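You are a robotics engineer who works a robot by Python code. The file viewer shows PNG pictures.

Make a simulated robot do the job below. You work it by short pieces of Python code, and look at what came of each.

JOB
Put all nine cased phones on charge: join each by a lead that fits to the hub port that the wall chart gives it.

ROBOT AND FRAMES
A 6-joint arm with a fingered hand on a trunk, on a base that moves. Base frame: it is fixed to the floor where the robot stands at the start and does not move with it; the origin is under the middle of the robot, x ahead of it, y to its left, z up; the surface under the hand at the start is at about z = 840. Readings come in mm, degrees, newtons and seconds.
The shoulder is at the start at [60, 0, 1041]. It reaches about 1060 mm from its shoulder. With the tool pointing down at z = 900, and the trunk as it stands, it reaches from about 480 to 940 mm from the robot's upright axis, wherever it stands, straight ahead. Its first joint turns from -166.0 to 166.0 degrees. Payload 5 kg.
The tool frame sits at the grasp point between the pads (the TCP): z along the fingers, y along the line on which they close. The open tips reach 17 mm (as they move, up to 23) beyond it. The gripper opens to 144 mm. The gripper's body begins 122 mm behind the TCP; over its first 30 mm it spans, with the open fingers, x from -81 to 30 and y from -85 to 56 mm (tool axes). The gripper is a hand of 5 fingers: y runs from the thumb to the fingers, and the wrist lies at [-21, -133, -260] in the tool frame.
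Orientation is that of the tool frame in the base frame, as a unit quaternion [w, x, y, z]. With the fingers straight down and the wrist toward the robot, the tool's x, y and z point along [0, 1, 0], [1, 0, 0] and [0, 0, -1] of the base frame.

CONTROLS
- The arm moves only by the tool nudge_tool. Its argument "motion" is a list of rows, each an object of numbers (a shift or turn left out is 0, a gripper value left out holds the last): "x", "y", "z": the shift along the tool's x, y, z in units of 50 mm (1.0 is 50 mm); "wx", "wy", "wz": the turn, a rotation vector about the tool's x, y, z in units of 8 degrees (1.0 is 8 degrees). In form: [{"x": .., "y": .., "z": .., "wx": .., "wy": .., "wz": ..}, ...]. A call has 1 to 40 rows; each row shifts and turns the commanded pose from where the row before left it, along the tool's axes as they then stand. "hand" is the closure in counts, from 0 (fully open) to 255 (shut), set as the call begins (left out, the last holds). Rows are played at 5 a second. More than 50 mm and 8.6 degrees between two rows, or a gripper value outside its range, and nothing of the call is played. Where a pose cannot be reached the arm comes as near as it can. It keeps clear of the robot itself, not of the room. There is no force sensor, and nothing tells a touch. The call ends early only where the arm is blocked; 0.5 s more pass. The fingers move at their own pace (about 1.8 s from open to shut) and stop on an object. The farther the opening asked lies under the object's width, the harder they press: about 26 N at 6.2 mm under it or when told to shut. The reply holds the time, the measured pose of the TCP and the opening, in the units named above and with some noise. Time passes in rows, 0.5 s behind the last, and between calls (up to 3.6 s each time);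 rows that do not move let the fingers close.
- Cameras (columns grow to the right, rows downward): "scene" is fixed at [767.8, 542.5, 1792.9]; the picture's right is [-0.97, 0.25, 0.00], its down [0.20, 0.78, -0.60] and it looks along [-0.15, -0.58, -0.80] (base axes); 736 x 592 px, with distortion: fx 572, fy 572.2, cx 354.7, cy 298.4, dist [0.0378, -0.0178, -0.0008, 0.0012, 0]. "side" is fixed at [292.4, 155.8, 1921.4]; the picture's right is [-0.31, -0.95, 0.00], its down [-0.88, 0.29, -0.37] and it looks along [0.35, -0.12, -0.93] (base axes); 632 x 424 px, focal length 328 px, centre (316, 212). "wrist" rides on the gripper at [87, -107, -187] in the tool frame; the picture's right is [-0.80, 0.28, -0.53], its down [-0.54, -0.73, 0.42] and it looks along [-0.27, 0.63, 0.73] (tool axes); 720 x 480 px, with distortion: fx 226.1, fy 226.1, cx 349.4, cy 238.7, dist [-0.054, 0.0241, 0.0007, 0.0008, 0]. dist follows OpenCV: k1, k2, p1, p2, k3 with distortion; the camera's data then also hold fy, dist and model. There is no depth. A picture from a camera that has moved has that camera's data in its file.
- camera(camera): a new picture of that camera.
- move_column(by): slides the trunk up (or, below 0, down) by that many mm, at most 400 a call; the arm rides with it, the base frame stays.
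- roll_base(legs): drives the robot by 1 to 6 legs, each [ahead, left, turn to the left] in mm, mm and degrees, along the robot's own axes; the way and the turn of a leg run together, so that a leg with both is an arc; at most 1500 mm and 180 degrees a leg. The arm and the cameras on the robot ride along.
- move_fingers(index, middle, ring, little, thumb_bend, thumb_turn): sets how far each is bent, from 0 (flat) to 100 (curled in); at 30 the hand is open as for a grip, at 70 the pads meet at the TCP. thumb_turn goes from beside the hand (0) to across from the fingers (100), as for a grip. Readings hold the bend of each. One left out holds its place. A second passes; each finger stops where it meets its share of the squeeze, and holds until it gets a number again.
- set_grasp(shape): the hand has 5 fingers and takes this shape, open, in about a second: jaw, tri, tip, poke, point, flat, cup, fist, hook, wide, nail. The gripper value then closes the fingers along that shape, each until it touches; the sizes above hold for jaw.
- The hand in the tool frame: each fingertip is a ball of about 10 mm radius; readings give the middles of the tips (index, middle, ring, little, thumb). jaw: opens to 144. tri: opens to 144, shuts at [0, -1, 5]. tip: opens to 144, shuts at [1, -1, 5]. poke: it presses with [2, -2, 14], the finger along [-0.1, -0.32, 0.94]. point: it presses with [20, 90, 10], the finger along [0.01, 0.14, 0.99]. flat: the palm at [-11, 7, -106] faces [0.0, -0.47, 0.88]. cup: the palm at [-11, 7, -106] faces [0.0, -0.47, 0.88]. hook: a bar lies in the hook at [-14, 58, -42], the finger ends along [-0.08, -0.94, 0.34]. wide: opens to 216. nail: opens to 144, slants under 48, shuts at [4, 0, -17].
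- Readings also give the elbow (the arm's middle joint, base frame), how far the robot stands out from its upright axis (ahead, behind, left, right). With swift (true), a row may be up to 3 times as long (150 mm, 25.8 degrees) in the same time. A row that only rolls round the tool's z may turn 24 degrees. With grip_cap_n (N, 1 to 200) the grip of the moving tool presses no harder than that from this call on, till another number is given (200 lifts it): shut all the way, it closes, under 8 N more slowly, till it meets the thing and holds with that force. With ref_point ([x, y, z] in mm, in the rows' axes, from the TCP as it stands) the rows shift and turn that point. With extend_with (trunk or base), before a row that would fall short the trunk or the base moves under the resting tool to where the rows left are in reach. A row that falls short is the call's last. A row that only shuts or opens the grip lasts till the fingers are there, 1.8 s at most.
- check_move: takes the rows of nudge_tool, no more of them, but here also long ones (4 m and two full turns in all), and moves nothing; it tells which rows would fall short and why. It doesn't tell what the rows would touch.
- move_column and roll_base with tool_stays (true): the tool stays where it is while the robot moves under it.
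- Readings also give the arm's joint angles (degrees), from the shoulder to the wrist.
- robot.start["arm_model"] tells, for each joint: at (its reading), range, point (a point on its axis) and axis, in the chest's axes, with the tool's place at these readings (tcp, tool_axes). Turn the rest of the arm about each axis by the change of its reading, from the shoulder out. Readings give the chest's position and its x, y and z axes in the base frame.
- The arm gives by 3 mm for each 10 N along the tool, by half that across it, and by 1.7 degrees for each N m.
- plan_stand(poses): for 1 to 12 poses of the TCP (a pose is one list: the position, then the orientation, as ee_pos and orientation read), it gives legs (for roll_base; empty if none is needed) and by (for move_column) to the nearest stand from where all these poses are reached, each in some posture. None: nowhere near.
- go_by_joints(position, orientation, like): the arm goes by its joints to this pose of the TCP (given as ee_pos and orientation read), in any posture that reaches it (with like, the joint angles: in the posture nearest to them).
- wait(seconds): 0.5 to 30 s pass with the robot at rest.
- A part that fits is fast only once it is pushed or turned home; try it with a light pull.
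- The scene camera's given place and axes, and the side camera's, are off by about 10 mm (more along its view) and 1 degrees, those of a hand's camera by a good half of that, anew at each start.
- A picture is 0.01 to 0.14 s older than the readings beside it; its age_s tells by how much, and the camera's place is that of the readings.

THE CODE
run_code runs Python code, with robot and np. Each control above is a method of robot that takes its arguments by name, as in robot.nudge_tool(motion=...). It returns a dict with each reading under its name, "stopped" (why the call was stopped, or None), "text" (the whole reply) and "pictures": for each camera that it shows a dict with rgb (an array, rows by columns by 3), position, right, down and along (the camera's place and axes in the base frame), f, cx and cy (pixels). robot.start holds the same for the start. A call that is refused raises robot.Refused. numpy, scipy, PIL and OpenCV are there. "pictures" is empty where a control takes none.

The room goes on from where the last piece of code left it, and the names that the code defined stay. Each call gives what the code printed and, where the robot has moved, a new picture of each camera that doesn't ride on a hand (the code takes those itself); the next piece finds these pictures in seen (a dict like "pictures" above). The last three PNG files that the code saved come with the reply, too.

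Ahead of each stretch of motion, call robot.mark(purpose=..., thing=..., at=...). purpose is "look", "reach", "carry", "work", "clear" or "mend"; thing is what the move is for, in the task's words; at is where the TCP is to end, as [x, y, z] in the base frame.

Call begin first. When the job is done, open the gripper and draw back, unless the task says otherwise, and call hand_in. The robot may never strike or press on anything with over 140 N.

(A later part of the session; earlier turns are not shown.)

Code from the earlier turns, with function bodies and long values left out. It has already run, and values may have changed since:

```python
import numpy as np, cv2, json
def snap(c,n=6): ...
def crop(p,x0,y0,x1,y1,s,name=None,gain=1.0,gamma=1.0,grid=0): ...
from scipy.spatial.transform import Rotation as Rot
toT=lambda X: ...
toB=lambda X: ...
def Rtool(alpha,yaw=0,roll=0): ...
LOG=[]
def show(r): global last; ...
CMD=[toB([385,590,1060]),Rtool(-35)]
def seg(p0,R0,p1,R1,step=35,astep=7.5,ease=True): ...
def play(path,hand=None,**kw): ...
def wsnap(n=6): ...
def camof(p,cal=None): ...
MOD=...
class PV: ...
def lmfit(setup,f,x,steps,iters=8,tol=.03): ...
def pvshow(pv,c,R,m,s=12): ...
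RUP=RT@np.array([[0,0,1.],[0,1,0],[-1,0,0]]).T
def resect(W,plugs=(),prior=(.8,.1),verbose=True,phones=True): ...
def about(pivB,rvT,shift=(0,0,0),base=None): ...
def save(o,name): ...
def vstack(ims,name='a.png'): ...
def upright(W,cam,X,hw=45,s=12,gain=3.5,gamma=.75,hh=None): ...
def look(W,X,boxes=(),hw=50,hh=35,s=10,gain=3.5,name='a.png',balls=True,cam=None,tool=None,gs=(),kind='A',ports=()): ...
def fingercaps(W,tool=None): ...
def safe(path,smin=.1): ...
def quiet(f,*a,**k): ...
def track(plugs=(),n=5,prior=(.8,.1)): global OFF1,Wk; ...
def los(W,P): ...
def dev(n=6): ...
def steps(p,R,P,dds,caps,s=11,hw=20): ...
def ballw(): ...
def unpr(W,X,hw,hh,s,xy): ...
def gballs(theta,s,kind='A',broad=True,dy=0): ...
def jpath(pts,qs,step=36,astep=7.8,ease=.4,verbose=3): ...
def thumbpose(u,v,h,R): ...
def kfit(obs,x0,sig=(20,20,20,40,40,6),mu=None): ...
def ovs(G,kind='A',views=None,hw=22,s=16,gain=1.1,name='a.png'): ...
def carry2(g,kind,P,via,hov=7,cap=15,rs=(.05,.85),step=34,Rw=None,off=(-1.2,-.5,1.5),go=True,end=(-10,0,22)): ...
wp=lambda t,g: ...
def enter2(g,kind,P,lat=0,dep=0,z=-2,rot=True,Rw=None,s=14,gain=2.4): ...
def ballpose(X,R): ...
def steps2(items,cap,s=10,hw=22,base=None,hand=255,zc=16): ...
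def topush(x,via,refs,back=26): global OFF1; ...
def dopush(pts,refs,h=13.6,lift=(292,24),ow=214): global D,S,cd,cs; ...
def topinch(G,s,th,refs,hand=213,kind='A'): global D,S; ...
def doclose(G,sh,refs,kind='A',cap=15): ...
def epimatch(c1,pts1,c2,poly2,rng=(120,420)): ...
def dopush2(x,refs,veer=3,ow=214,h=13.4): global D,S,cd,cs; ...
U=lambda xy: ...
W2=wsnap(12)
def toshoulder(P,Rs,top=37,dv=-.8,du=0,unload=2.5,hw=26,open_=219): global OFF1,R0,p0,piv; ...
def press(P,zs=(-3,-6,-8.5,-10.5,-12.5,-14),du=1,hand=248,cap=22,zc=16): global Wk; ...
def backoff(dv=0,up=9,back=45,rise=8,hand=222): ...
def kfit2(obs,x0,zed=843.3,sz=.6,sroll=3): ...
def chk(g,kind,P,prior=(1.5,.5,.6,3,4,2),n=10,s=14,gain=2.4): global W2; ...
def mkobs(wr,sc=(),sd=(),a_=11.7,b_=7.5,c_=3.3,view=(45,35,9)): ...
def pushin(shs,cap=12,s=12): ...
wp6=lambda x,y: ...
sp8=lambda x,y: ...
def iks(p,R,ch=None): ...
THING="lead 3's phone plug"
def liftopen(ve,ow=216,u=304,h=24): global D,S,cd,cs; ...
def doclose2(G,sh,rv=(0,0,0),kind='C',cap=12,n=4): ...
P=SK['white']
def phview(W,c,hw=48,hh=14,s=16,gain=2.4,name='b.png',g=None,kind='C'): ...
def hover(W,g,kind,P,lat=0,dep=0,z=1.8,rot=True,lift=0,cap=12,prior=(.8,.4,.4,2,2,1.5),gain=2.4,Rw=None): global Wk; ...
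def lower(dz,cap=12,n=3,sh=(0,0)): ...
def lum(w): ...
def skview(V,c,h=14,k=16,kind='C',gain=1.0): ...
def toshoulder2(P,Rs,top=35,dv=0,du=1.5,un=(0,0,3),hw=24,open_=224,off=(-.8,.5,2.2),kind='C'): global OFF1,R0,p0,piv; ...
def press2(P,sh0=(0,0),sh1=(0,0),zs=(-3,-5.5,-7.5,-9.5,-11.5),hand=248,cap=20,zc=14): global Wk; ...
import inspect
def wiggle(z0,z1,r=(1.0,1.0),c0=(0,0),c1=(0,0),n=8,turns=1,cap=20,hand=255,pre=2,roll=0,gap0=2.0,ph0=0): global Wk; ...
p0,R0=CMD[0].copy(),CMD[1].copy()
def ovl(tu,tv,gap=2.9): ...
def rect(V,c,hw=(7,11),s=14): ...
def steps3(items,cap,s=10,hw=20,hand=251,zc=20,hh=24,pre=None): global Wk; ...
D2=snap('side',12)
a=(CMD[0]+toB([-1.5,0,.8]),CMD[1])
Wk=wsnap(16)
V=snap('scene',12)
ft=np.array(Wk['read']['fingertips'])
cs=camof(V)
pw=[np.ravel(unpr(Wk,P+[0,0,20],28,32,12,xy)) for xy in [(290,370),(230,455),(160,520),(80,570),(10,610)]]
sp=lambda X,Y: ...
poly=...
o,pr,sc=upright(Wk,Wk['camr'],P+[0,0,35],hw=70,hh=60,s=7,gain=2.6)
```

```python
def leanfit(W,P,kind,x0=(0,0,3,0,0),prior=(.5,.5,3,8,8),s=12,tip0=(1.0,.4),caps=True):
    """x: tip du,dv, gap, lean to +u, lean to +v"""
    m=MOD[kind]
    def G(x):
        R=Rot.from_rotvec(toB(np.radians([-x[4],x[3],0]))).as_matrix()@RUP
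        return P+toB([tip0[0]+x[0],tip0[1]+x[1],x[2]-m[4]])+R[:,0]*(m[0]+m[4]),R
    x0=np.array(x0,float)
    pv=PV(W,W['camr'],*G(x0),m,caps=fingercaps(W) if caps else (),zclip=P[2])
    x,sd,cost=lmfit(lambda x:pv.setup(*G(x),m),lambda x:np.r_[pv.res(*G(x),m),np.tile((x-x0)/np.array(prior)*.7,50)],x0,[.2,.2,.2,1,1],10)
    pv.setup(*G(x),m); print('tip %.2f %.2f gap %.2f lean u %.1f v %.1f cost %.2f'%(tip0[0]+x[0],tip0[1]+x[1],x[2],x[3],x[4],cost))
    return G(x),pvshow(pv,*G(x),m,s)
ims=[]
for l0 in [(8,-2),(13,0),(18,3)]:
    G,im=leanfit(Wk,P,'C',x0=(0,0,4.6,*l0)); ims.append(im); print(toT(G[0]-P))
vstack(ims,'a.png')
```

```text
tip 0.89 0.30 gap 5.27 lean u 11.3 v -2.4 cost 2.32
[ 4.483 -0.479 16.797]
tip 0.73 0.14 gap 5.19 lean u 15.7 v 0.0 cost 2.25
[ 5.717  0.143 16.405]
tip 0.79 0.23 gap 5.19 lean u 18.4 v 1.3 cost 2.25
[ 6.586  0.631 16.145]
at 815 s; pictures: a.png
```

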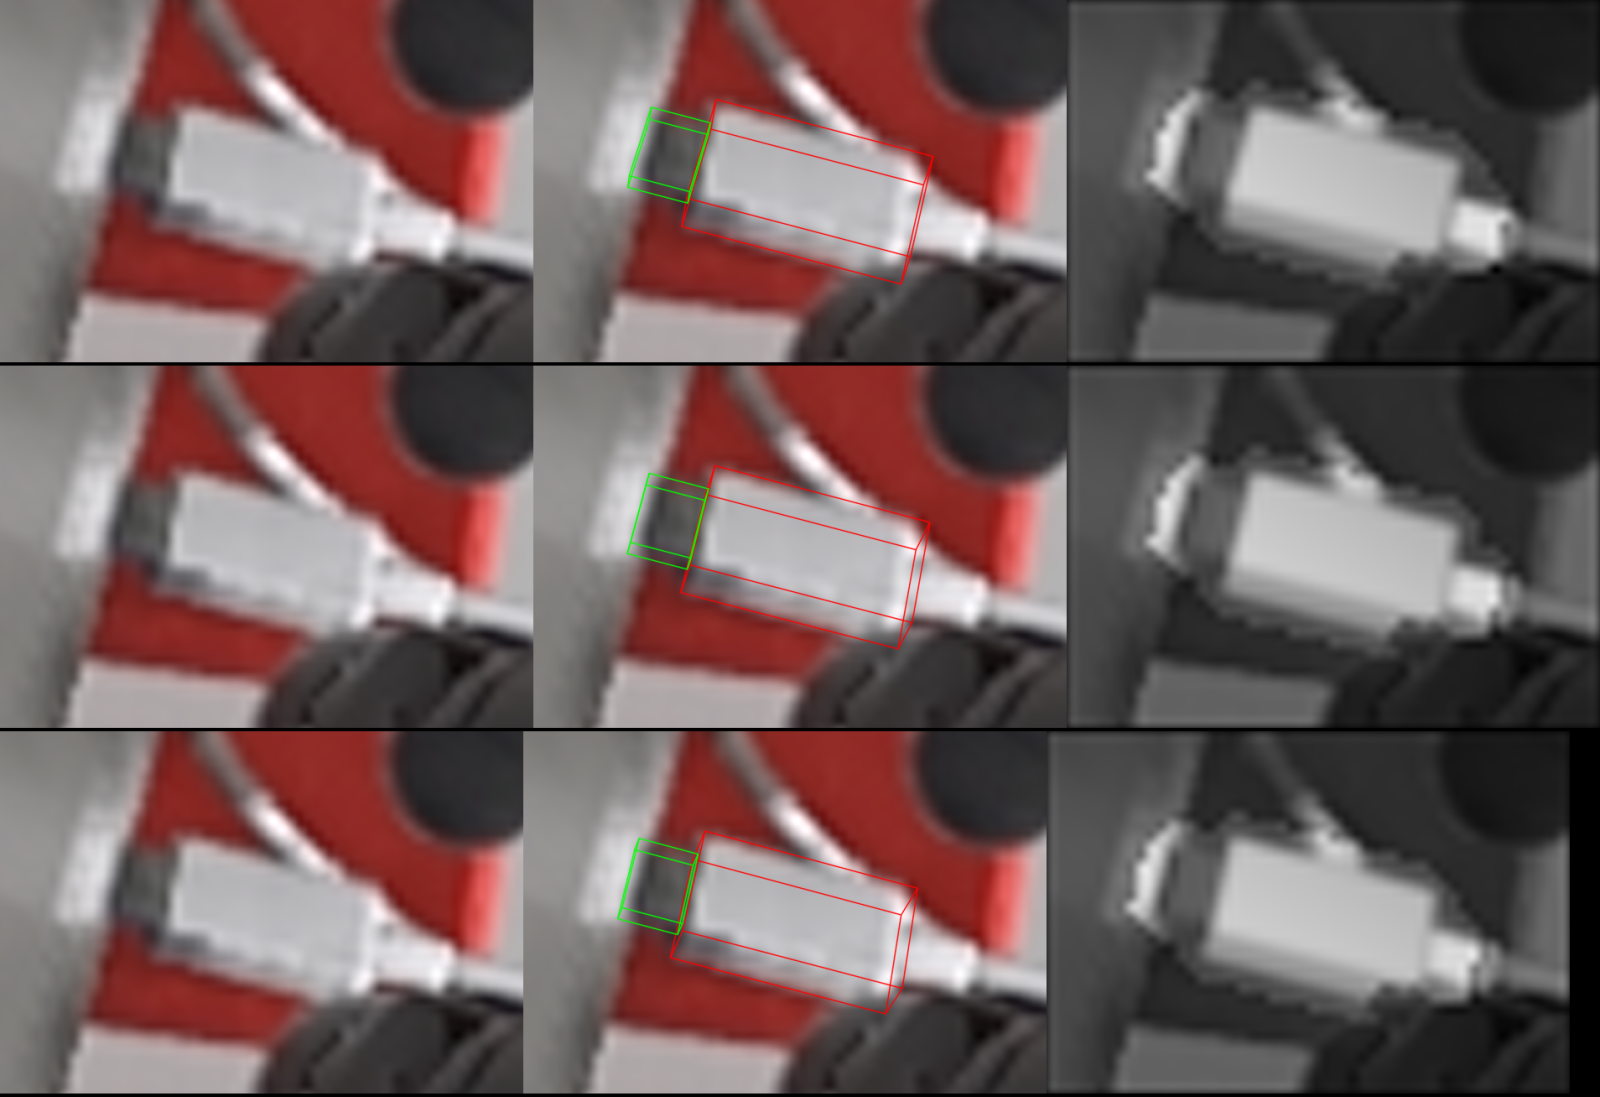

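```python
OFF1=np.array([-.7,.5,2.2])
e=ballpose(P+toB([7.7,-.6,21.5]),Rtool(37,0,6))
robot.mark(purpose='reach',thing=THING,at=list(e[0]))
path=seg(CMD[0],CMD[1],e[0],e[1],5,ease=False)
play(safe(path+[e]),hand=218)
track(n=16)
look(Wk,P+[0,0,20],hw=28,hh=32,s=12,gain=2.8,tool=Wk['tool'],cam=Wk['camr'],ports=[P],name='b.png',kind='C')
ft=np.array(Wk['read']['fingertips']); print('balls',toT(Wk['tool'][0]+Wk['tool'][1]@ft[0]-P),toT(Wk['tool'][0]+Wk['tool'][1]@ft[4]-P), toT(Wk['camr'].pos-P))
G,im=leanfit(Wk,P,'C',x0=(-.25,-.25,5.2,15.7,0),prior=(.5,.5,1,8,8)); save(im,'a.png'); print(toT(G[0]-P))
```

```text
rows 4 jstep 16 smin 0.22 [ 23.  33.  88. -92. -43.   7.] [ 24.  37.  99. -65. -40.  40.] cam z 1069
t 816.7 T [ 717.588  476.645 1018.7  ] alpha 37.4 y [-0.008  0.995  0.103] w 20.6 stop None q [24.0, 36.8, 0.0, 88.2, -92.1, -43.1, 40.3] chest [50.6, 201.7, 1168.7]
   n 4 cmd [ 717.05   477.26  1017.296] meas-cmd [ 0.538 -0.615  1.404] rot [-0.07  -0.26   0.442] tips [1.4, 20.0, 5.1] [-0.4, -21.7, 3.9]
resect n 6 6 cost 32/124 d [ 0.095 -0.127 -0.605 -0.073 -0.093  0.054] tool [ 716.384  477.35  1019.434] -cmd [-0.666  0.09   2.139] rot [-0.185 -0.103  0.415]
balls [ 7.293 19.943 22.974] [  8.314 -21.743  20.781] [-178.566 -122.535  106.985]
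tip 0.65 0.25 gap 4.33 lean u 16.4 v 0.1 cost 1.17
[ 5.858  0.293 15.475]
at 817 s; pictures: scene, side, b.png, a.png
```

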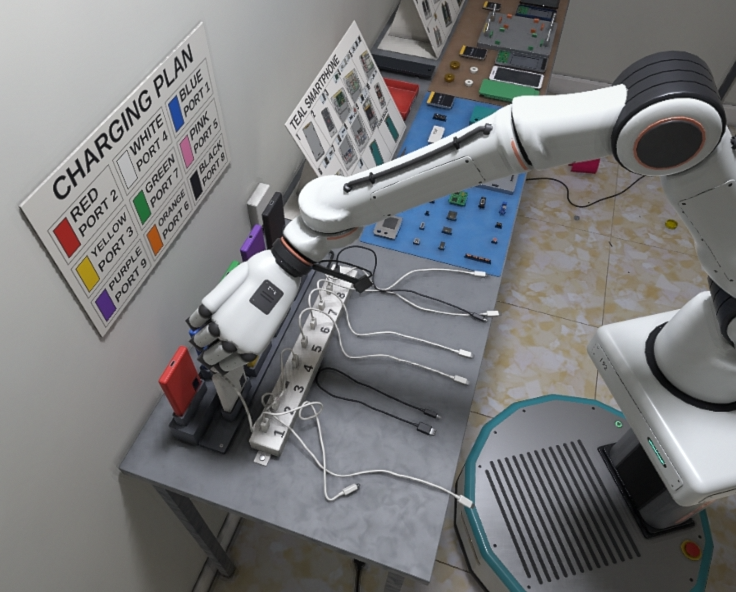

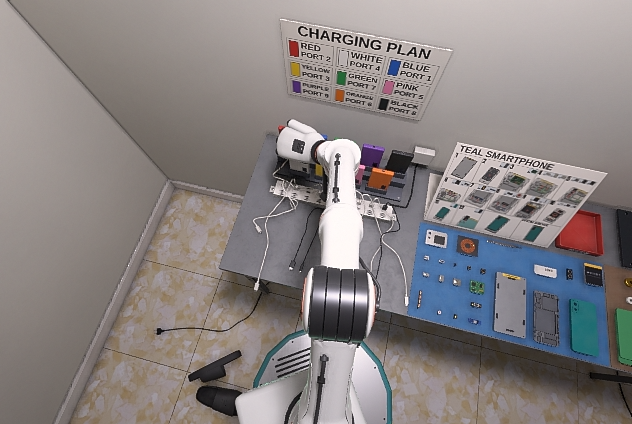

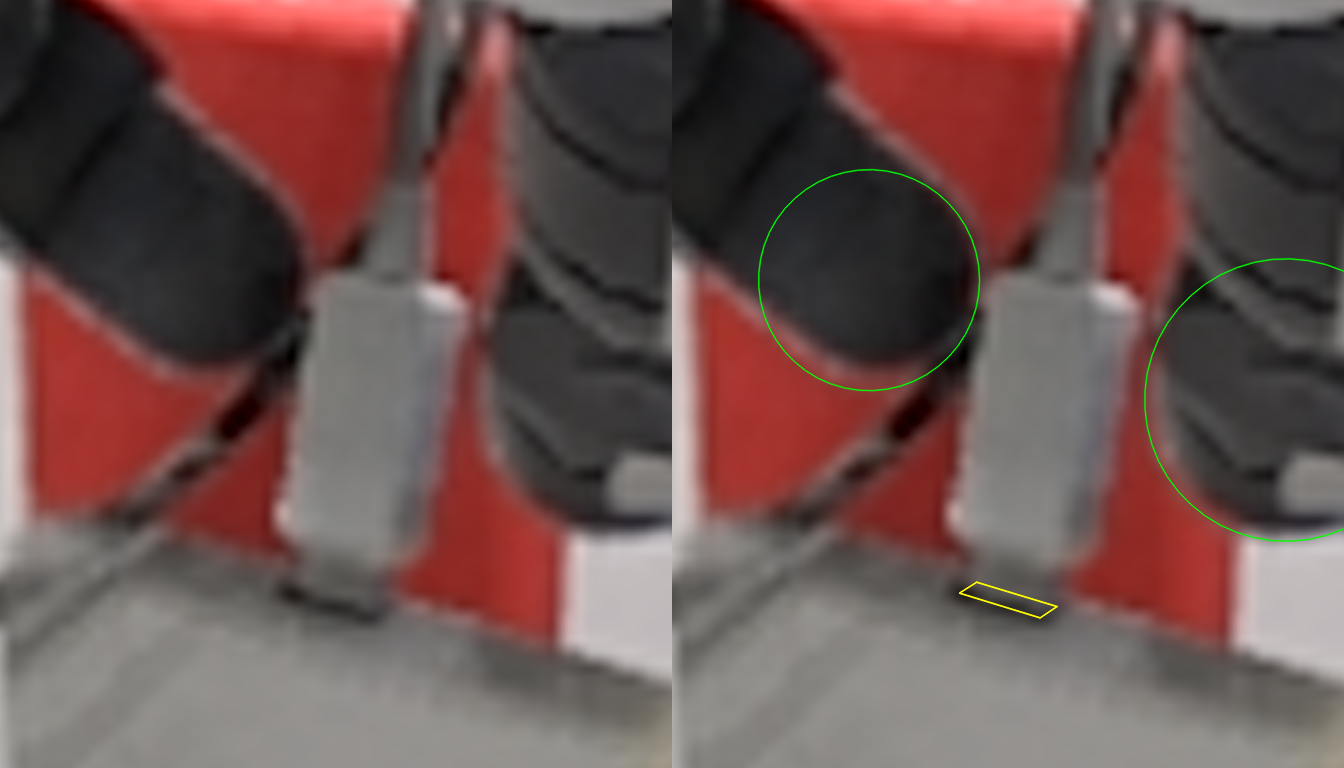

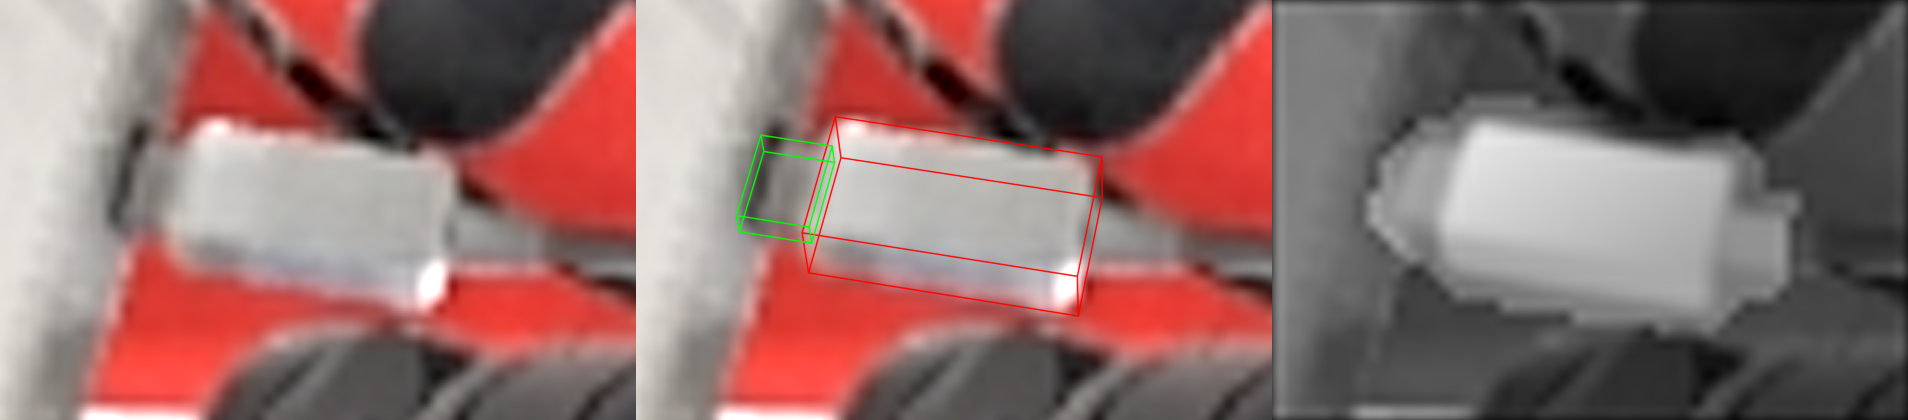

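```python
W37=Wk
g=doclose2(G,(0,.2,0),kind='C',cap=12,n=5)
print(last['fingertips'][0],last['fingertips'][4],last['gripper_width'])
look(Wk,P+[0,0,16],hw=24,hh=28,s=14,gain=2.8,gs=[g],tool=Wk['tool'],cam=Wk['camr'],ports=[P],name='b.png',kind='C',balls=False)
G2,im=leanfit(Wk,P,'C',x0=(-.3,-.2,4.4,16,0),prior=(.5,.5,1,8,8)); save(im,'c.png'); print(toT(G2[0]-P))
```

```text
t 818.8 T [ 717.618  476.783 1018.9  ] alpha 37.4 y [-0.008  0.995  0.103] w 2.2 stop None q [24.0, 36.7, 0.0, 88.3, -91.9, -43.0, 40.1] chest [50.6, 201.6, 1168.7]
   n 5 cmd [ 717.05   477.46  1017.296] meas-cmd [ 0.567 -0.677  1.604] rot [-0.07  -0.26   0.442] tips [2.3, 13.9, 5.9] [0.3, -12.8, 4.7]
resect n 6 6 cost 38/125 d [ 0.053 -0.285 -0.588 -0.088 -0.087  0.055] tool [ 716.387  477.518 1019.615] -cmd [-0.664  0.058  2.319] rot [-0.147 -0.178  0.36 ]
hfit d [-0.058 -0.408  0.012 -0.082  0.565 -1.439] cost 0.90 tip [20.991 -1.448 19.347] balls [ 5.7 13.6  0.5] [  6.1 -13.1  -0.7]
theta 54.21947230258229
   centre [ 716.725  478.485 1009.105] tip [711.344 478.909 991.514] axis [29.2 -2.3 95.6] wide [  0.8 100.    2.2]
[2.3, 13.9, 5.9] [0.3, -12.8, 4.7] 2.2
tip 0.36 0.40 gap 4.06 lean u 15.1 v -0.5 cost 0.99
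[ 5.142  0.257 15.328]
at 819 s; pictures: scene, side, a.png, b.png, c.png
```

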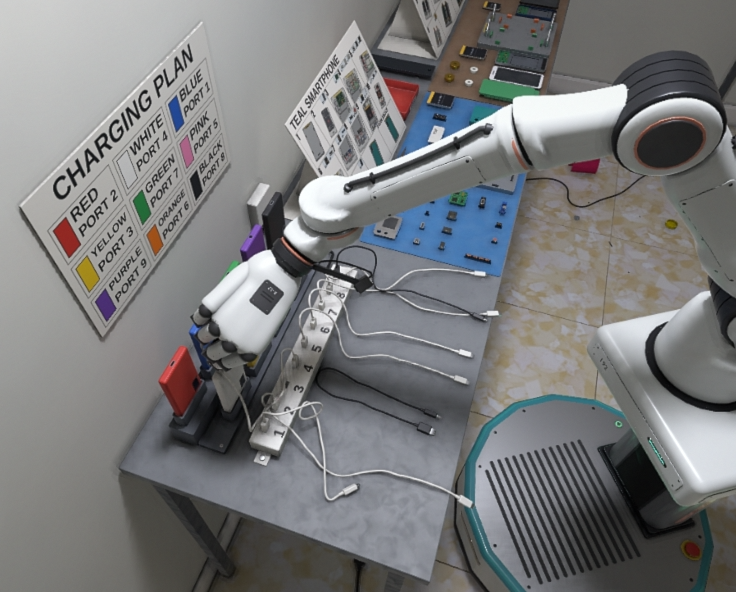

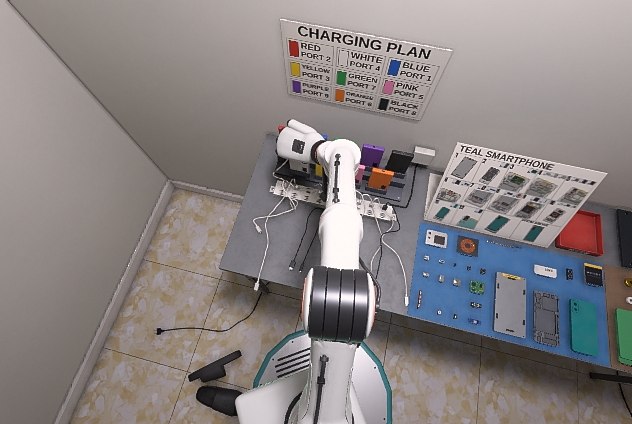

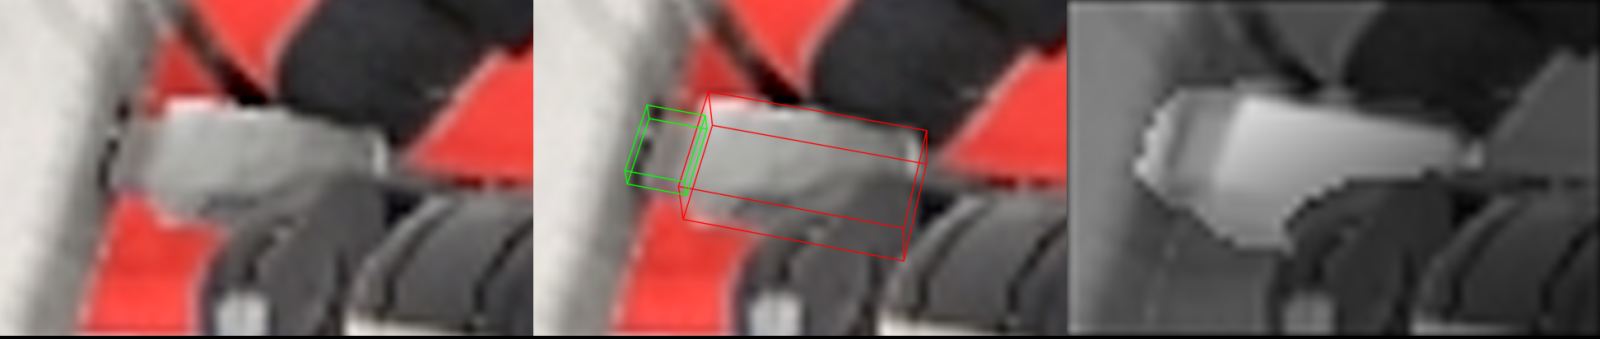

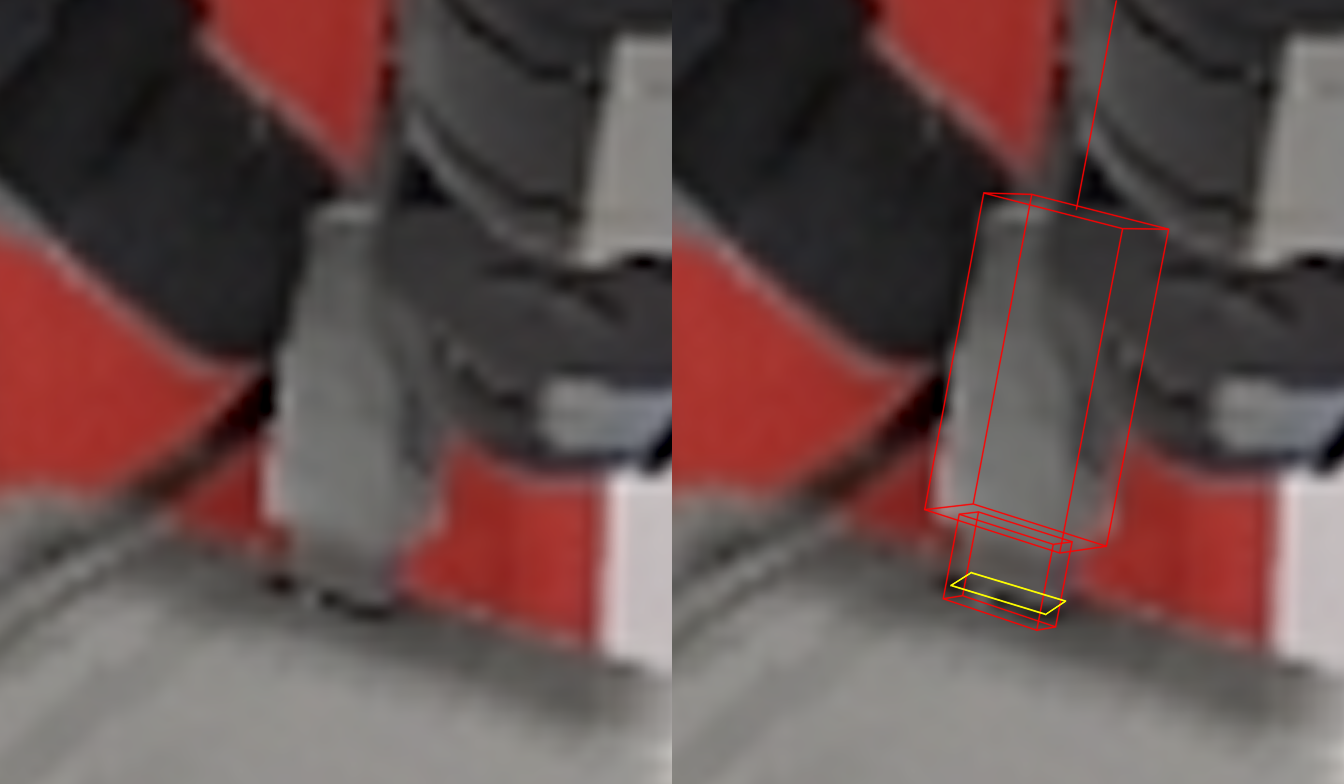

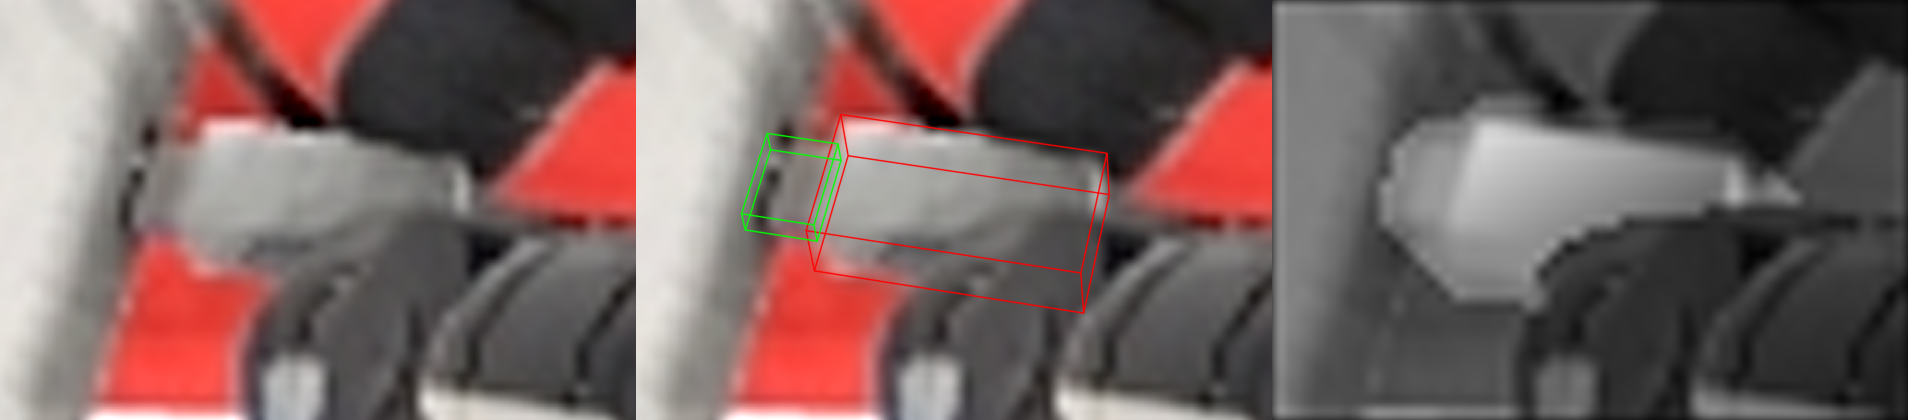

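```python
piv=P+toB([.7,.3,-1.0]); base=(CMD[0].copy(),CMD[1].copy())
path=[about(piv,(0,-15.8*k,0),(0,0,-.3*k),base) for k in (.1,.3,.5,.7,.9,1,1)]
robot.mark(purpose='work',thing=THING,at=list(path[-1][0]))
play(safe(path),hand=255,grip_cap_n=12)
g=chk(g,'C',P,prior=(1,.5,.6,4,4,2),n=16,s=14,gain=2.8); Wk=W2
G2,im=leanfit(Wk,P,'C',x0=(-.3,-.2,4.0,0,0),prior=(.5,.5,1,8,8)); save(im,'c.png'); print(toT(G2[0]-P))
ft=np.array(Wk['read']['fingertips']); print('balls',toT(Wk['tool'][0]+Wk['tool'][1]@ft[0]-P),toT(Wk['tool'][0]+Wk['tool'][1]@ft[4]-P))
```

```text
rows 7 jstep 9 smin 0.22 [ 23.  34.  90. -89. -42.  -4.] [ 24.  36. 102. -57. -40.  36.] cam z 1050
t 820.4 T [ 708.392  477.605 1019.4  ] alpha 52.8 y [-0.031  0.995  0.099] w 2.0 stop None q [23.1, 33.3, 0.0, 101.7, -58.1, -42.2, -3.4] chest [50.4, 201.8, 1168.7]
   n 7 cmd [ 710.12   477.46  1017.547] meas-cmd [-1.728  0.145  1.853] rot [-0.089  0.161  0.172] tips [2.3, 13.9, 5.9] [0.3, -12.8, 4.7]
resect n 6 6 cost 34/128 d [ 1.062 -0.399  0.167  0.026  0.014  0.118] tool [ 708.954  477.517 1020.126] -cmd [-1.166  0.057  2.579] rot [-0.122  0.139  0.213]
hfit d [ 0.138  0.011  0.102 -0.557  0.579  0.37 ] cost 0.94 tip [21.043 -1.533 19.024] balls [ 5.6 13.6  0.6] [  5.8 -13.2  -0.9]
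   centre [ 711.989  478.509 1010.23 ] tip [711.313 478.853 991.846] axis [ 3.7 -1.9 99.9] wide [  1.3 100.    1.8]
tip-P [ 0.413  1.037 -1.754] w 2.0
tip 0.60 0.92 gap 3.81 lean u 2.1 v -0.2 cost 1.18
[ 1.287  0.868 15.693]
balls [ 0.894 14.164 22.519] [  2.01  -12.613  22.195]
at 820 s; pictures: scene, side, a.png, c.png
```

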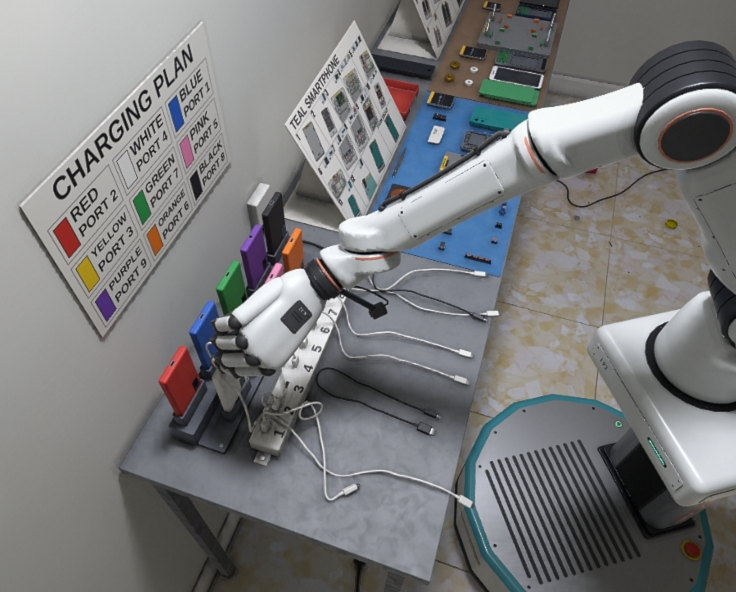

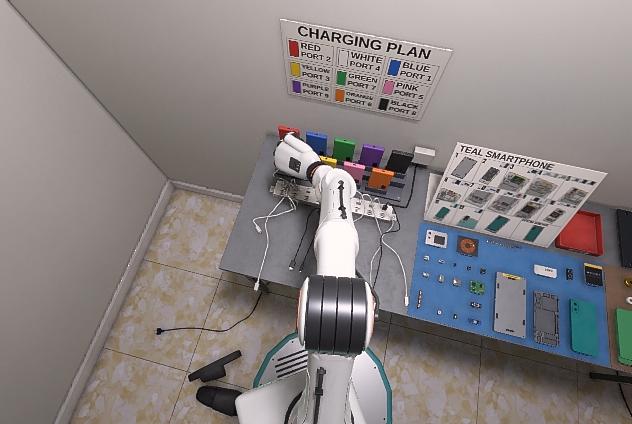

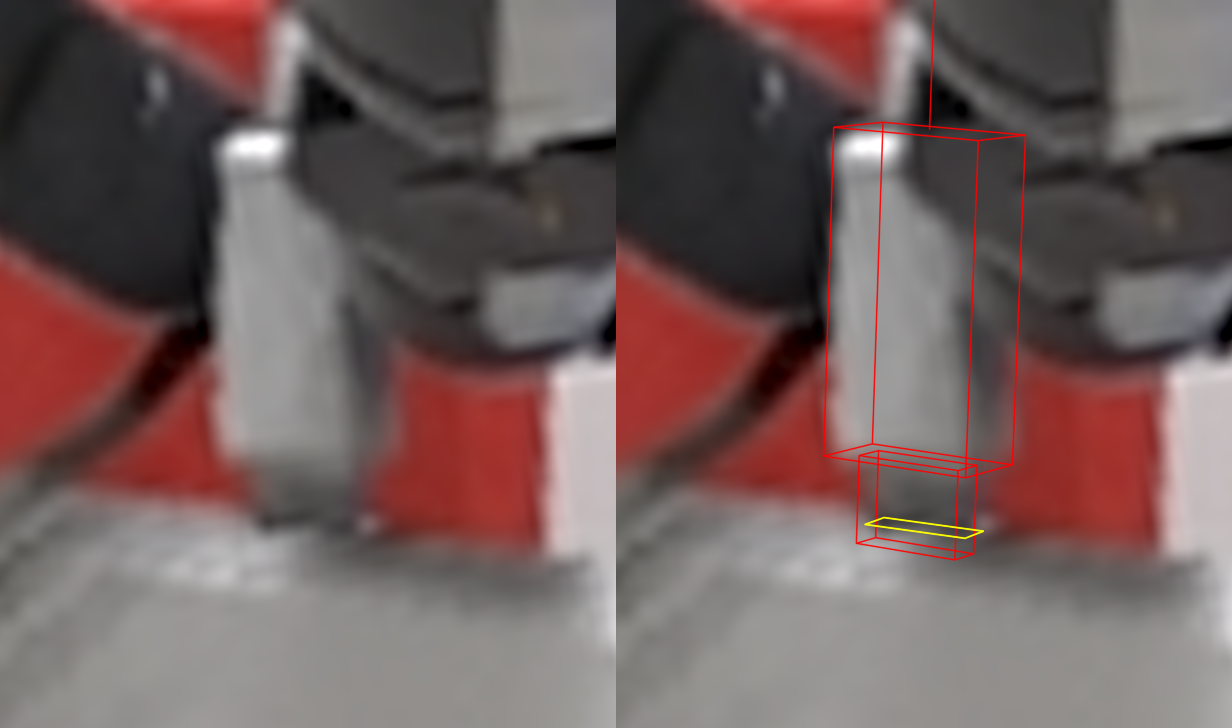

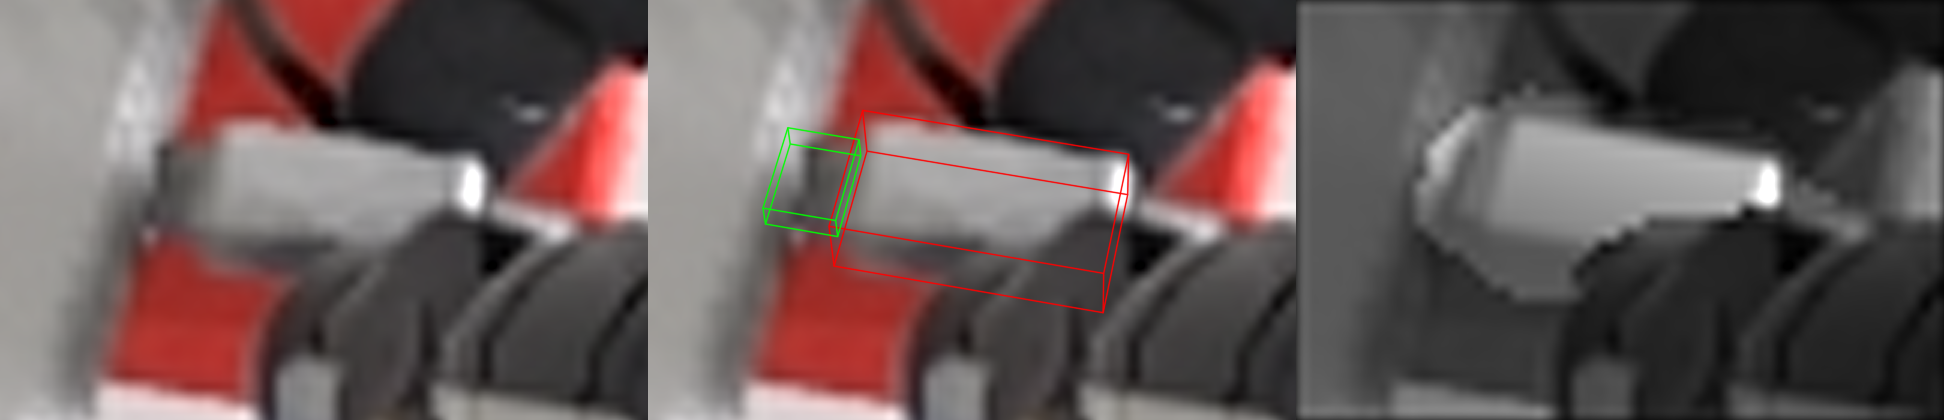

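```python
LF=[np.array([-.3,.3,4.3,1,0])]
def steps4(items,cap,s=11,hw=19,hand=255,zc=15,hh=21,kind='C',rows=2):
    global Wk
    ims=[]
    for i,(sh,rv) in enumerate(items):
        pp=about(piv,rv,sh,(p0,R0))
        quiet(play,[pp]*rows,hand=hand,grip_cap_n=cap)
        w=wsnap(10); quiet(resect,w); im,pr,sc=upright(w,w['camr'],P+[0,0,zc],hw=hw,hh=hh,s=s,gain=2.6); cv2.putText(im,str(sh),(5,15),0,.5,(255,255,0),1)
        cv2.line(im,(hw*s,0),(hw*s,12),(0,255,0),1); cv2.line(im,(hw*s,2*hh*s-40),(hw*s,2*hh*s),(0,255,0),1)
        for z in (0,2,4,6): y=int(pr(P+[0,0,z])[0,1]); cv2.line(im,((hw+9)*s,y),((hw+11)*s,y),(0,255,0),1)
        ims.append(im); ft=np.array(w['read']['fingertips'])
        print(sh,rv,'t',last['t'],'z %.1f'%w['tool'][0][2],'lag',toT(w['tool'][0]-CMD[0]).round(1),'w',last['gripper_width'],ft[0],ft[4],'balls',toT(w['tool'][0]+w['tool'][1]@ft[0]-P).round(1),toT(w['tool'][0]+w['tool'][1]@ft[4]-P).round(1))
        Wk=w
    while len(ims)%3: ims.append(ims[0]*0)
    save(np.vstack([np.hstack(ims[i:i+3]) for i in range(0,len(ims),3)]),'a.png')
p0,R0=CMD[0].copy(),CMD[1].copy(); piv=P+toB([1.4,.8,22])
robot.mark(purpose='work',thing=THING,at=list(p0+[0,0,-8]))
steps4([((.7,-.35,-1.5),(0,0,0)),((1.0,-.4,-3.2),(1,0,0)),((1.3,-.5,-4.8),(2,0,0))],cap=14)
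```

```text
(0.7, -0.35, -1.5) (0, 0, 0) t 820.9 z 1019.5 lag [-0.7  0.2  3.4] w 2.0 [ 2.3 13.5  6.7] [ -1.2 -12.8   5. ] balls [ 2.7 13.7 21.4] [  4.4 -12.8  22.5]
(1.0, -0.4, -3.2) (1, 0, 0) t 821.4 z 1018.7 lag [-0.8  0.9  4.3] w 2.2 [ 2.3 13.5  6.7] [ -2.  -13.2   3.6] balls [ 2.9 14.3 20.8] [  3.9 -12.8  22.9]
(1.3, -0.5, -4.8) (2, 0, 0) t 821.9 z 1017.6 lag [-0.7  0.8  4.9] w 2.2 [ 2.3 13.5  6.7] [ -1.5 -12.1   4.3] balls [ 3.2 14.2 20. ] [  4.5 -11.8  21. ]
at 822 s; pictures: scene, side, a.png
```

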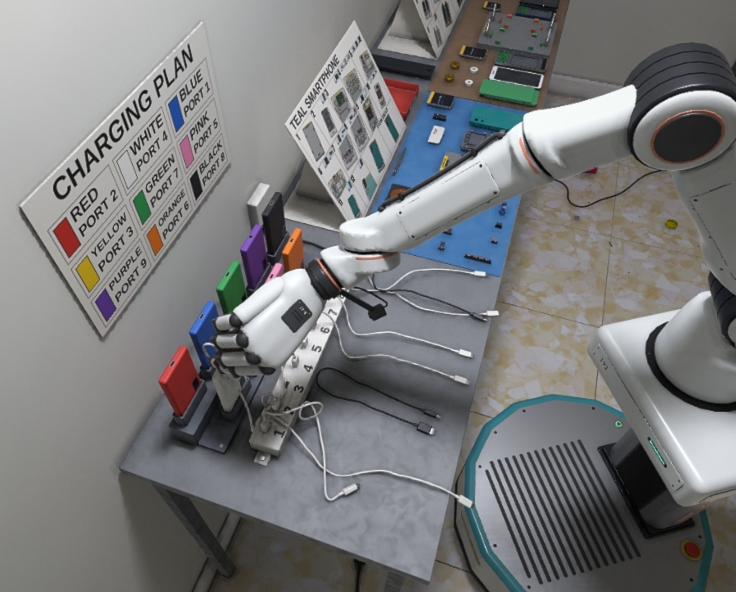

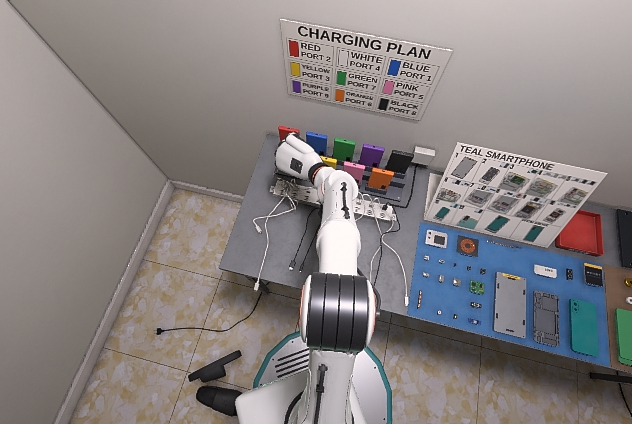

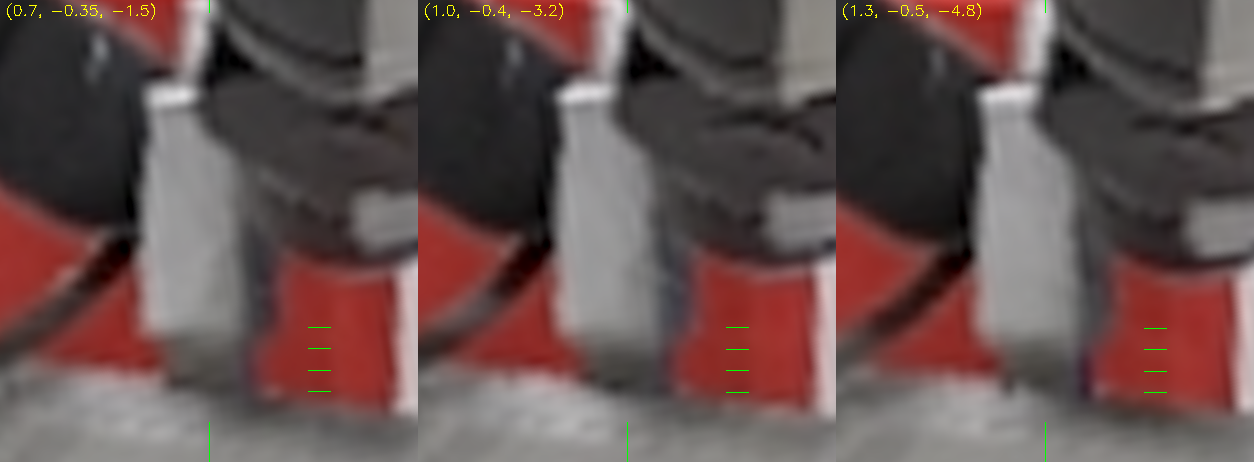

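```python
for l in LOG:
    if 'cmd' in l and 'fingertips' in l:
        t=toT(l['ee_pos'])
        if 620<t[0]<645 and 880<t[2]<913 and l['t']<707:
            ft=np.array(l['fingertips']); lag=toT(np.array(l['ee_pos'])-l['cmd'][0]).round(1)
            print(l['t'],l['shape'],'sep %.1f'%np.linalg.norm(ft[0]-ft[4]),'thx',ft[4][0],'T',t.round(1),'cmdz %.1f'%l['cmd'][0][2],'lag',lag)
```

```text
6]
36.5 nail sep 29.9 thx 3.3 T [640.6 517.2 891.6] cmdz 892.7 lag [-1.1 -1.4 -1.1]
38.0 nail sep 30.0 thx 4.2 T [641.9 519.1 888.9] cmdz 887.9 lag [0.6 0.  1. ]
39.1 nail sep 30.2 thx 4.2 T [639.8 517.9 889.5] cmdz 888.3 lag [1.  0.2 1.2]
39.7 nail sep 30.2 thx 4.2 T [640.2 519.1 888. ] cmdz 885.8 lag [0.6 1.2 2.2]
40.4 nail sep 30.7 thx 2.4 T [641.2 517.9 887.9] cmdz 885.7 lag [0.8 0.4 2.2]
41.4 nail sep 31.4 thx 4.3 T [640.9 517.9 887.8] cmdz 885.7 lag [ 0.6 -0.5  2.1]
42.2 nail sep 28.9 thx 3.1 T [641.  517.5 887.4] cmdz 882.9 lag [-0.1 -0.5  4.5]
43.1 nail sep 29.8 thx 3.8 T [640.4 517.7 893.4] cmdz 893.9 lag [ 0.3 -0.3 -0.5]
49.7 nail sep 17.8 thx 3.6 T [634.  520.  889.5] cmdz 889.4 lag [-0.2 -0.3  0.1]
105.9 tip sep 15.4 thx 0.3 T [626.4 472.6 907.4] cmdz 907.5 lag [ 1.4  0.6 -0.1]
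166.3 tip sep 31.1 thx -0.3 T [633.1 472.9 907.8] cmdz 909.8 lag [-0.7 -1.  -2. ]
167.3 tip sep 31.1 thx -0.3 T [633.2 472.8 900.8] cmdz 899.6 lag [-0.4 -0.7  1.2]
168.5 tip sep 30.8 thx 0.2 T [633.4 471.5 898.9] cmdz 898.3 lag [ 0.2 -1.9  0.6]
169.4 tip sep 30.8 thx 0.2 T [633.4 472.4 897.7] cmdz 894.3 lag [ 0.1 -1.   3.4]
170.4 tip sep 30.3 thx -1.4 T [633.6 473.7 896.9] cmdz 890.3 lag [ 0.9 -0.3  6.6]
171.2 tip sep 30.7 thx 0.2 T [635.9 472.8 895. ] cmdz 890.3 lag [ 1.2 -1.2  4.7]
172.1 tip sep 29.4 thx -0.2 T [634.4 473.  890.6] cmdz 886.3 lag [ 1.3 -1.   4.3]
173.0 tip sep 31.1 thx 1.5 T [633.3 471.9 893.3] cmdz 895.1 lag [ 0.2 -2.1 -1.8]
173.9 tip sep 39.3 thx 1.3 T [633.3 471.9 893.7] cmdz 893.5 lag [ 0.3 -2.   0.2]
295.4 tip sep 22.8 thx 3.9 T [636.2 517.8 910.4] cmdz 912.2 lag [-0.6 -0.9 -1.8]
296.3 tip sep 22.8 thx 3.9 T [636.4 517.8 900.3] cmdz 901.4 lag [ 0.5 -1.  -1.1]
297.9 tip sep 22.2 thx 2.6 T [636.1 518.1 896.3] cmdz 894.9 lag [ 0.3 -0.2  1.4]
298.9 tip sep 22.2 thx 2.6 T [635.3 519.4 898.3] cmdz 897.8 lag [ 0.8 -1.2  0.5]
300.2 tip sep 20.9 thx 2.9 T [635.5 520.7 895.7] cmdz 896.8 lag [ 2.2 -1.6 -1.1]
301.6 tip sep 21.5 thx 2.9 T [636.6 521.4 887.3] cmdz 883.8 lag [2.8 0.4 3.5]
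302.7 tip sep 22.3 thx 3.9 T [634.8 519.2 889.9] cmdz 891.6 lag [-0.5 -2.2 -1.7]
303.6 tip sep 35.6 thx 3.6 T [636.  519.2 888.9] cmdz 890.1 lag [ 0.7 -2.2 -1.2]
487.5 tip sep 23.7 thx -2.0 T [633.  521.8 908.5] cmdz 908.6 lag [-3.1 -0.1 -0.1]
488.6 tip sep 23.7 thx -2.0 T [638.5 524.7 901.5] cmdz 901.1 lag [-0.   0.8  0.4]
489.4 tip sep 23.7 thx -2.0 T [637.  521.8 898.4] cmdz 895.6 lag [-0.3 -1.4  2.8]
490.3 tip sep 22.6 thx -3.1 T [637.4 523.  894.4] cmdz 892.1 lag [ 0.  -0.3  2.3]
491.5 tip sep 22.0 thx -3.8 T [638.1 524.2 887.6] cmdz 884.1 lag [0.8 1.  3.5]
492.2 tip sep 22.0 thx -3.8 T [637.8 524.4 887.7] cmdz 881.1 lag [0.5 1.1 6.6]
493.7 tip sep 23.1 thx -2.6 T [636.9 523.7 888.3] cmdz 890.1 lag [-0.4  0.4 -1.8]
494.5 tip sep 30.8 thx -2.7 T [636.7 521.8 888.8] cmdz 888.6 lag [-0.6 -1.5  0.2]
518.2 tip sep 30.6 thx -0.1 T [629.9 204.3 905.1] cmdz 904.7 lag [-1.5  0.2  0.4]
520.7 tip sep 30.6 thx -0.1 T [629.3 205.4 896.8] cmdz 895.8 lag [-1.4  2.2  1. ]
521.4 tip sep 31.4 thx -0.8 T [628.8 205.7 896.1] cmdz 891.3 lag [-1.9  2.4  4.8]
522.5 tip sep 31.5 thx -4.2 T [631.3 201.8 892.4] cmdz 893.0 lag [-0.5  1.2 -0.6]
523.3 tip sep 30.7 thx -8.4 T [631.5 202.2 892.6] cmdz 893.0 lag [-0.3  0.2 -0.4]
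524.7 tip sep 30.9 thx -12.7 T [630.7 202.  891.5] cmdz 890.0 lag [-1.2  0.   1.5]
525.0 tip sep 30.9 thx -12.7 T [630.3 202.2 891.3] cmdz 889.5 lag [-0.2  0.2  1.8]
525.4 tip sep 30.9 thx -12.7 T [632.3 202.8 890.6] cmdz 889.0 lag [-0.8  0.8  1.6]
526.5 tip sep 31.3 thx -7.8 T [630.5 203.5 899.6] cmdz 899.0 lag [-0.7  1.4  0.6]
527.6 tip sep 34.4 thx -3.7 T [630.4 203.5 899.5] cmdz 899.0 lag [-0.7  1.5  0.5]
528.5 tip sep 33.5 thx -3.7 T [630.4 205.  896.2] cmdz 896.6 lag [-0.7  0.4 -0.4]
529.0 tip sep 33.5 thx -3.7 T [631.1 203.6 894.4] cmdz 895.1 lag [-0.1 -0.9 -0.7]
529.4 tip sep 33.5 thx -3.7 T [630.2 204.7 893.7] cmdz 892.6 lag [-0.9  0.2  1.1]
530.1 tip sep 33.6 thx -4.6 T [630.3 204.5 894.3] cmdz 891.1 lag [-0.9 -0.   3.2]
530.8 tip sep 33.2 thx -4.1 T [629.3 205.3 893.5] cmdz 893.8 lag [-1.1  0.6 -0.3]
531.4 tip sep 33.2 thx -4.1 T [628.9 206.1 892.9] cmdz 893.6 lag [-0.5  1.3 -0.7]
531.9 tip sep 33.2 thx -4.1 T [628.5 205.3 893.8] cmdz 892.1 lag [-0.9  0.4  1.7]
532.4 tip sep 33.9 thx -5.5 T [628.6 205.2 892.2] cmdz 890.6 lag [-0.8  0.4  1.6]
533.1 tip sep 33.9 thx -5.5 T [627.6 206.1 890.2] cmdz 889.1 lag [-1.8  1.3  1.1]
533.9 tip sep 35.5 thx -3.6 T [627.7 206.3 890.3] cmdz 890.4 lag [-1.7  1.5 -0.1]
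535.0 tip sep 33.9 thx -2.1 T [629.5 204.7 891. ] cmdz 891.1 lag [-0.2 -0.1 -0.1]
536.1 tip sep 34.0 thx -2.1 T [630.2 203.7 892. ] cmdz 891.9 lag [-0.2  0.   0.1]
537.3 tip sep 31.3 thx -7.4 T [630.4 203.6 891.7] cmdz 891.9 lag [-0.1 -0.  -0.2]
538.1 tip sep 31.8 thx -8.9 T [629.8 203.2 889.6] cmdz 889.4 lag [-0.6 -0.5  0.2]
538.6 tip sep 31.8 thx -8.9 T [629.2 203.4 889.1] cmdz 886.9 lag [-1.3 -0.2  2.2]
539.7 tip sep 31.9 thx -4.7 T [629.5 203.1 903.6] cmdz 902.9 lag [-0.9 -0.6  0.7]
559.2 tip sep 24.2 thx 1.9 T [635.4 207.7 907.9] cmdz 907.5 lag [0.3 0.4 0.4]
560.6 tip sep 23.8 thx 1.0 T [636.2 206.9 899.2] cmdz 896.3 lag [-1.5  2.1  2.9]
561.7 tip sep 24.2 thx 0.9 T [637.2 207.4 897.5] cmdz 896.3 lag [0.5 1.  1.2]
562.7 tip sep 23.2 thx 0.3 T [637.8 207.8 895. ] cmdz 889.3 lag [1.1 1.4 5.7]
563.3 tip sep 23.2 thx 0.3 T [638.4 207.8 890.3] cmdz 884.3 lag [1.7 1.4 6. ]
563.8 tip sep 24.0 thx -1.0 T [638.6 207.6 890. ] cmdz 882.3 lag [1.9 1.2 7.7]
564.5 tip sep 23.4 thx 0.6 T [637.2 207.8 891.4] cmdz 891.8 lag [ 0.5  1.3 -0.4]
589.4 tip sep 32.5 thx 0.8 T [633.6 246.3 903.3] cmdz 903.9 lag [ 0.1 -0.  -0.6]
591.1 tip sep 27.5 thx 0.3 T [631.  245.7 896.1] cmdz 897.1 lag [ 0.1  0.1 -1. ]
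597.5 tip sep 27.5 thx 1.4 T [631.  245.8 896. ] cmdz 897.1 lag [ 0.   0.2 -1.1]
610.5 tip sep 28.4 thx -0.6 T [631.7 244.4 897.2] cmdz 897.1 lag [-0.2 -0.2  0.1]
612.6 tip sep 28.4 thx -0.6 T [632.2 246.7 894.8] cmdz 894.1 lag [-0.2  2.2  0.7]
614.5 tip sep 28.8 thx 0.2 T [632.5 244.5 892.2] cmdz 891.6 lag [-0.2  0.1  0.6]
615.9 tip sep 27.5 thx 0.0 T [632.9 245.2 891.2] cmdz 888.1 lag [-0.   0.7  3.1]
616.4 tip sep 27.3 thx 0.0 T [633.1 245.4 890. ] cmdz 885.1 lag [-0.1  1.   4.9]
617.0 tip sep 27.3 thx -0.5 T [633.3 246.  887.9] cmdz 882.6 lag [0.1 1.6 5.3]
617.5 tip sep 26.0 thx 0.2 T [633.  243.7 888.6] cmdz 883.1 lag [-0.2  1.   5.5]
618.3 tip sep 27.3 thx -0.2 T [633.7 243.6 888.2] cmdz 883.1 lag [0.4 2.5 5.1]
618.9 tip sep 28.4 thx 1.9 T [633.4 244.  889.1] cmdz 888.6 lag [0.7 0.  0.5]
621.0 tip sep 43.1 thx -0.7 T [631.7 245.3 894.6] cmdz 896.6 lag [-0.2 -0.3 -2. ]
621.9 tip sep 41.3 thx -0.1 T [632.4 247.1 912.1] cmdz 912.1 lag [ 0.9  0.2 -0. ]
623.4 tip sep 22.9 thx 0.3 T [632.6 247.6 911.7] cmdz 910.1 lag [1.1 0.7 1.6]
624.1 tip sep 22.8 thx -1.1 T [632.  247.2 910. ] cmdz 906.1 lag [0.2 0.3 3.9]
624.8 tip sep 22.9 thx -1.1 T [633.  247.5 905.5] cmdz 901.6 lag [0.7 0.6 3.9]
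625.3 tip sep 25.1 thx -0.7 T [633.5 247.1 904.8] cmdz 898.1 lag [1.  0.2 6.7]
640.4 tip sep 33.2 thx 0.4 T [630.1 158.  902.1] cmdz 902.9 lag [-1.1  0.7 -0.8]
643.0 tip sep 28.7 thx -0.9 T [630.8 158.3 894.5] cmdz 895.3 lag [-0.4  0.7 -0.8]
681.0 tip sep 25.2 thx 0.4 T [636.3 118.9 903.1] cmdz 904.2 lag [ 0.1  1.5 -1.1]
682.5 tip sep 25.2 thx 0.4 T [636.3 157.9 903.5] cmdz 903.4 lag [1.  0.2 0.1]
684.0 tip sep 25.2 thx -0.4 T [636.6 159.7 898.2] cmdz 897.4 lag [1.  1.5 0.8]
684.4 tip sep 23.5 thx 0.1 T [638.8 159.9 896.1] cmdz 894.9 lag [3.1 1.7 1.2]
685.0 tip sep 23.7 thx -1.3 T [637.1 159.5 895. ] cmdz 892.4 lag [1.4 1.7 2.6]
685.6 tip sep 22.9 thx -0.8 T [636.3 159.  894.3] cmdz 890.9 lag [0.7 1.4 3.4]
686.2 tip sep 23.8 thx -1.7 T [638.1 157.8 892.2] cmdz 888.4 lag [2.4 0.1 3.8]
686.6 tip sep 24.2 thx -2.7 T [637.9 159.8 892. ] cmdz 886.4 lag [2.2 2.1 5.6]
687.0 tip sep 24.5 thx -2.7 T [637.7 160.7 891.4] cmdz 884.4 lag [2.1 3.1 7. ]
688.1 tip sep 24.0 thx -0.1 T [637.4 157.2 894. ] cmdz 896.2 lag [ 2.  -0.9 -2.2]
705.7 tip sep 33.9 thx 1.2 T [630.9 289.7 902.8] cmdz 903.9 lag [ 0.3 -1.1 -1.1]
at 822 s; pictures: none, as the robot has not moved
```

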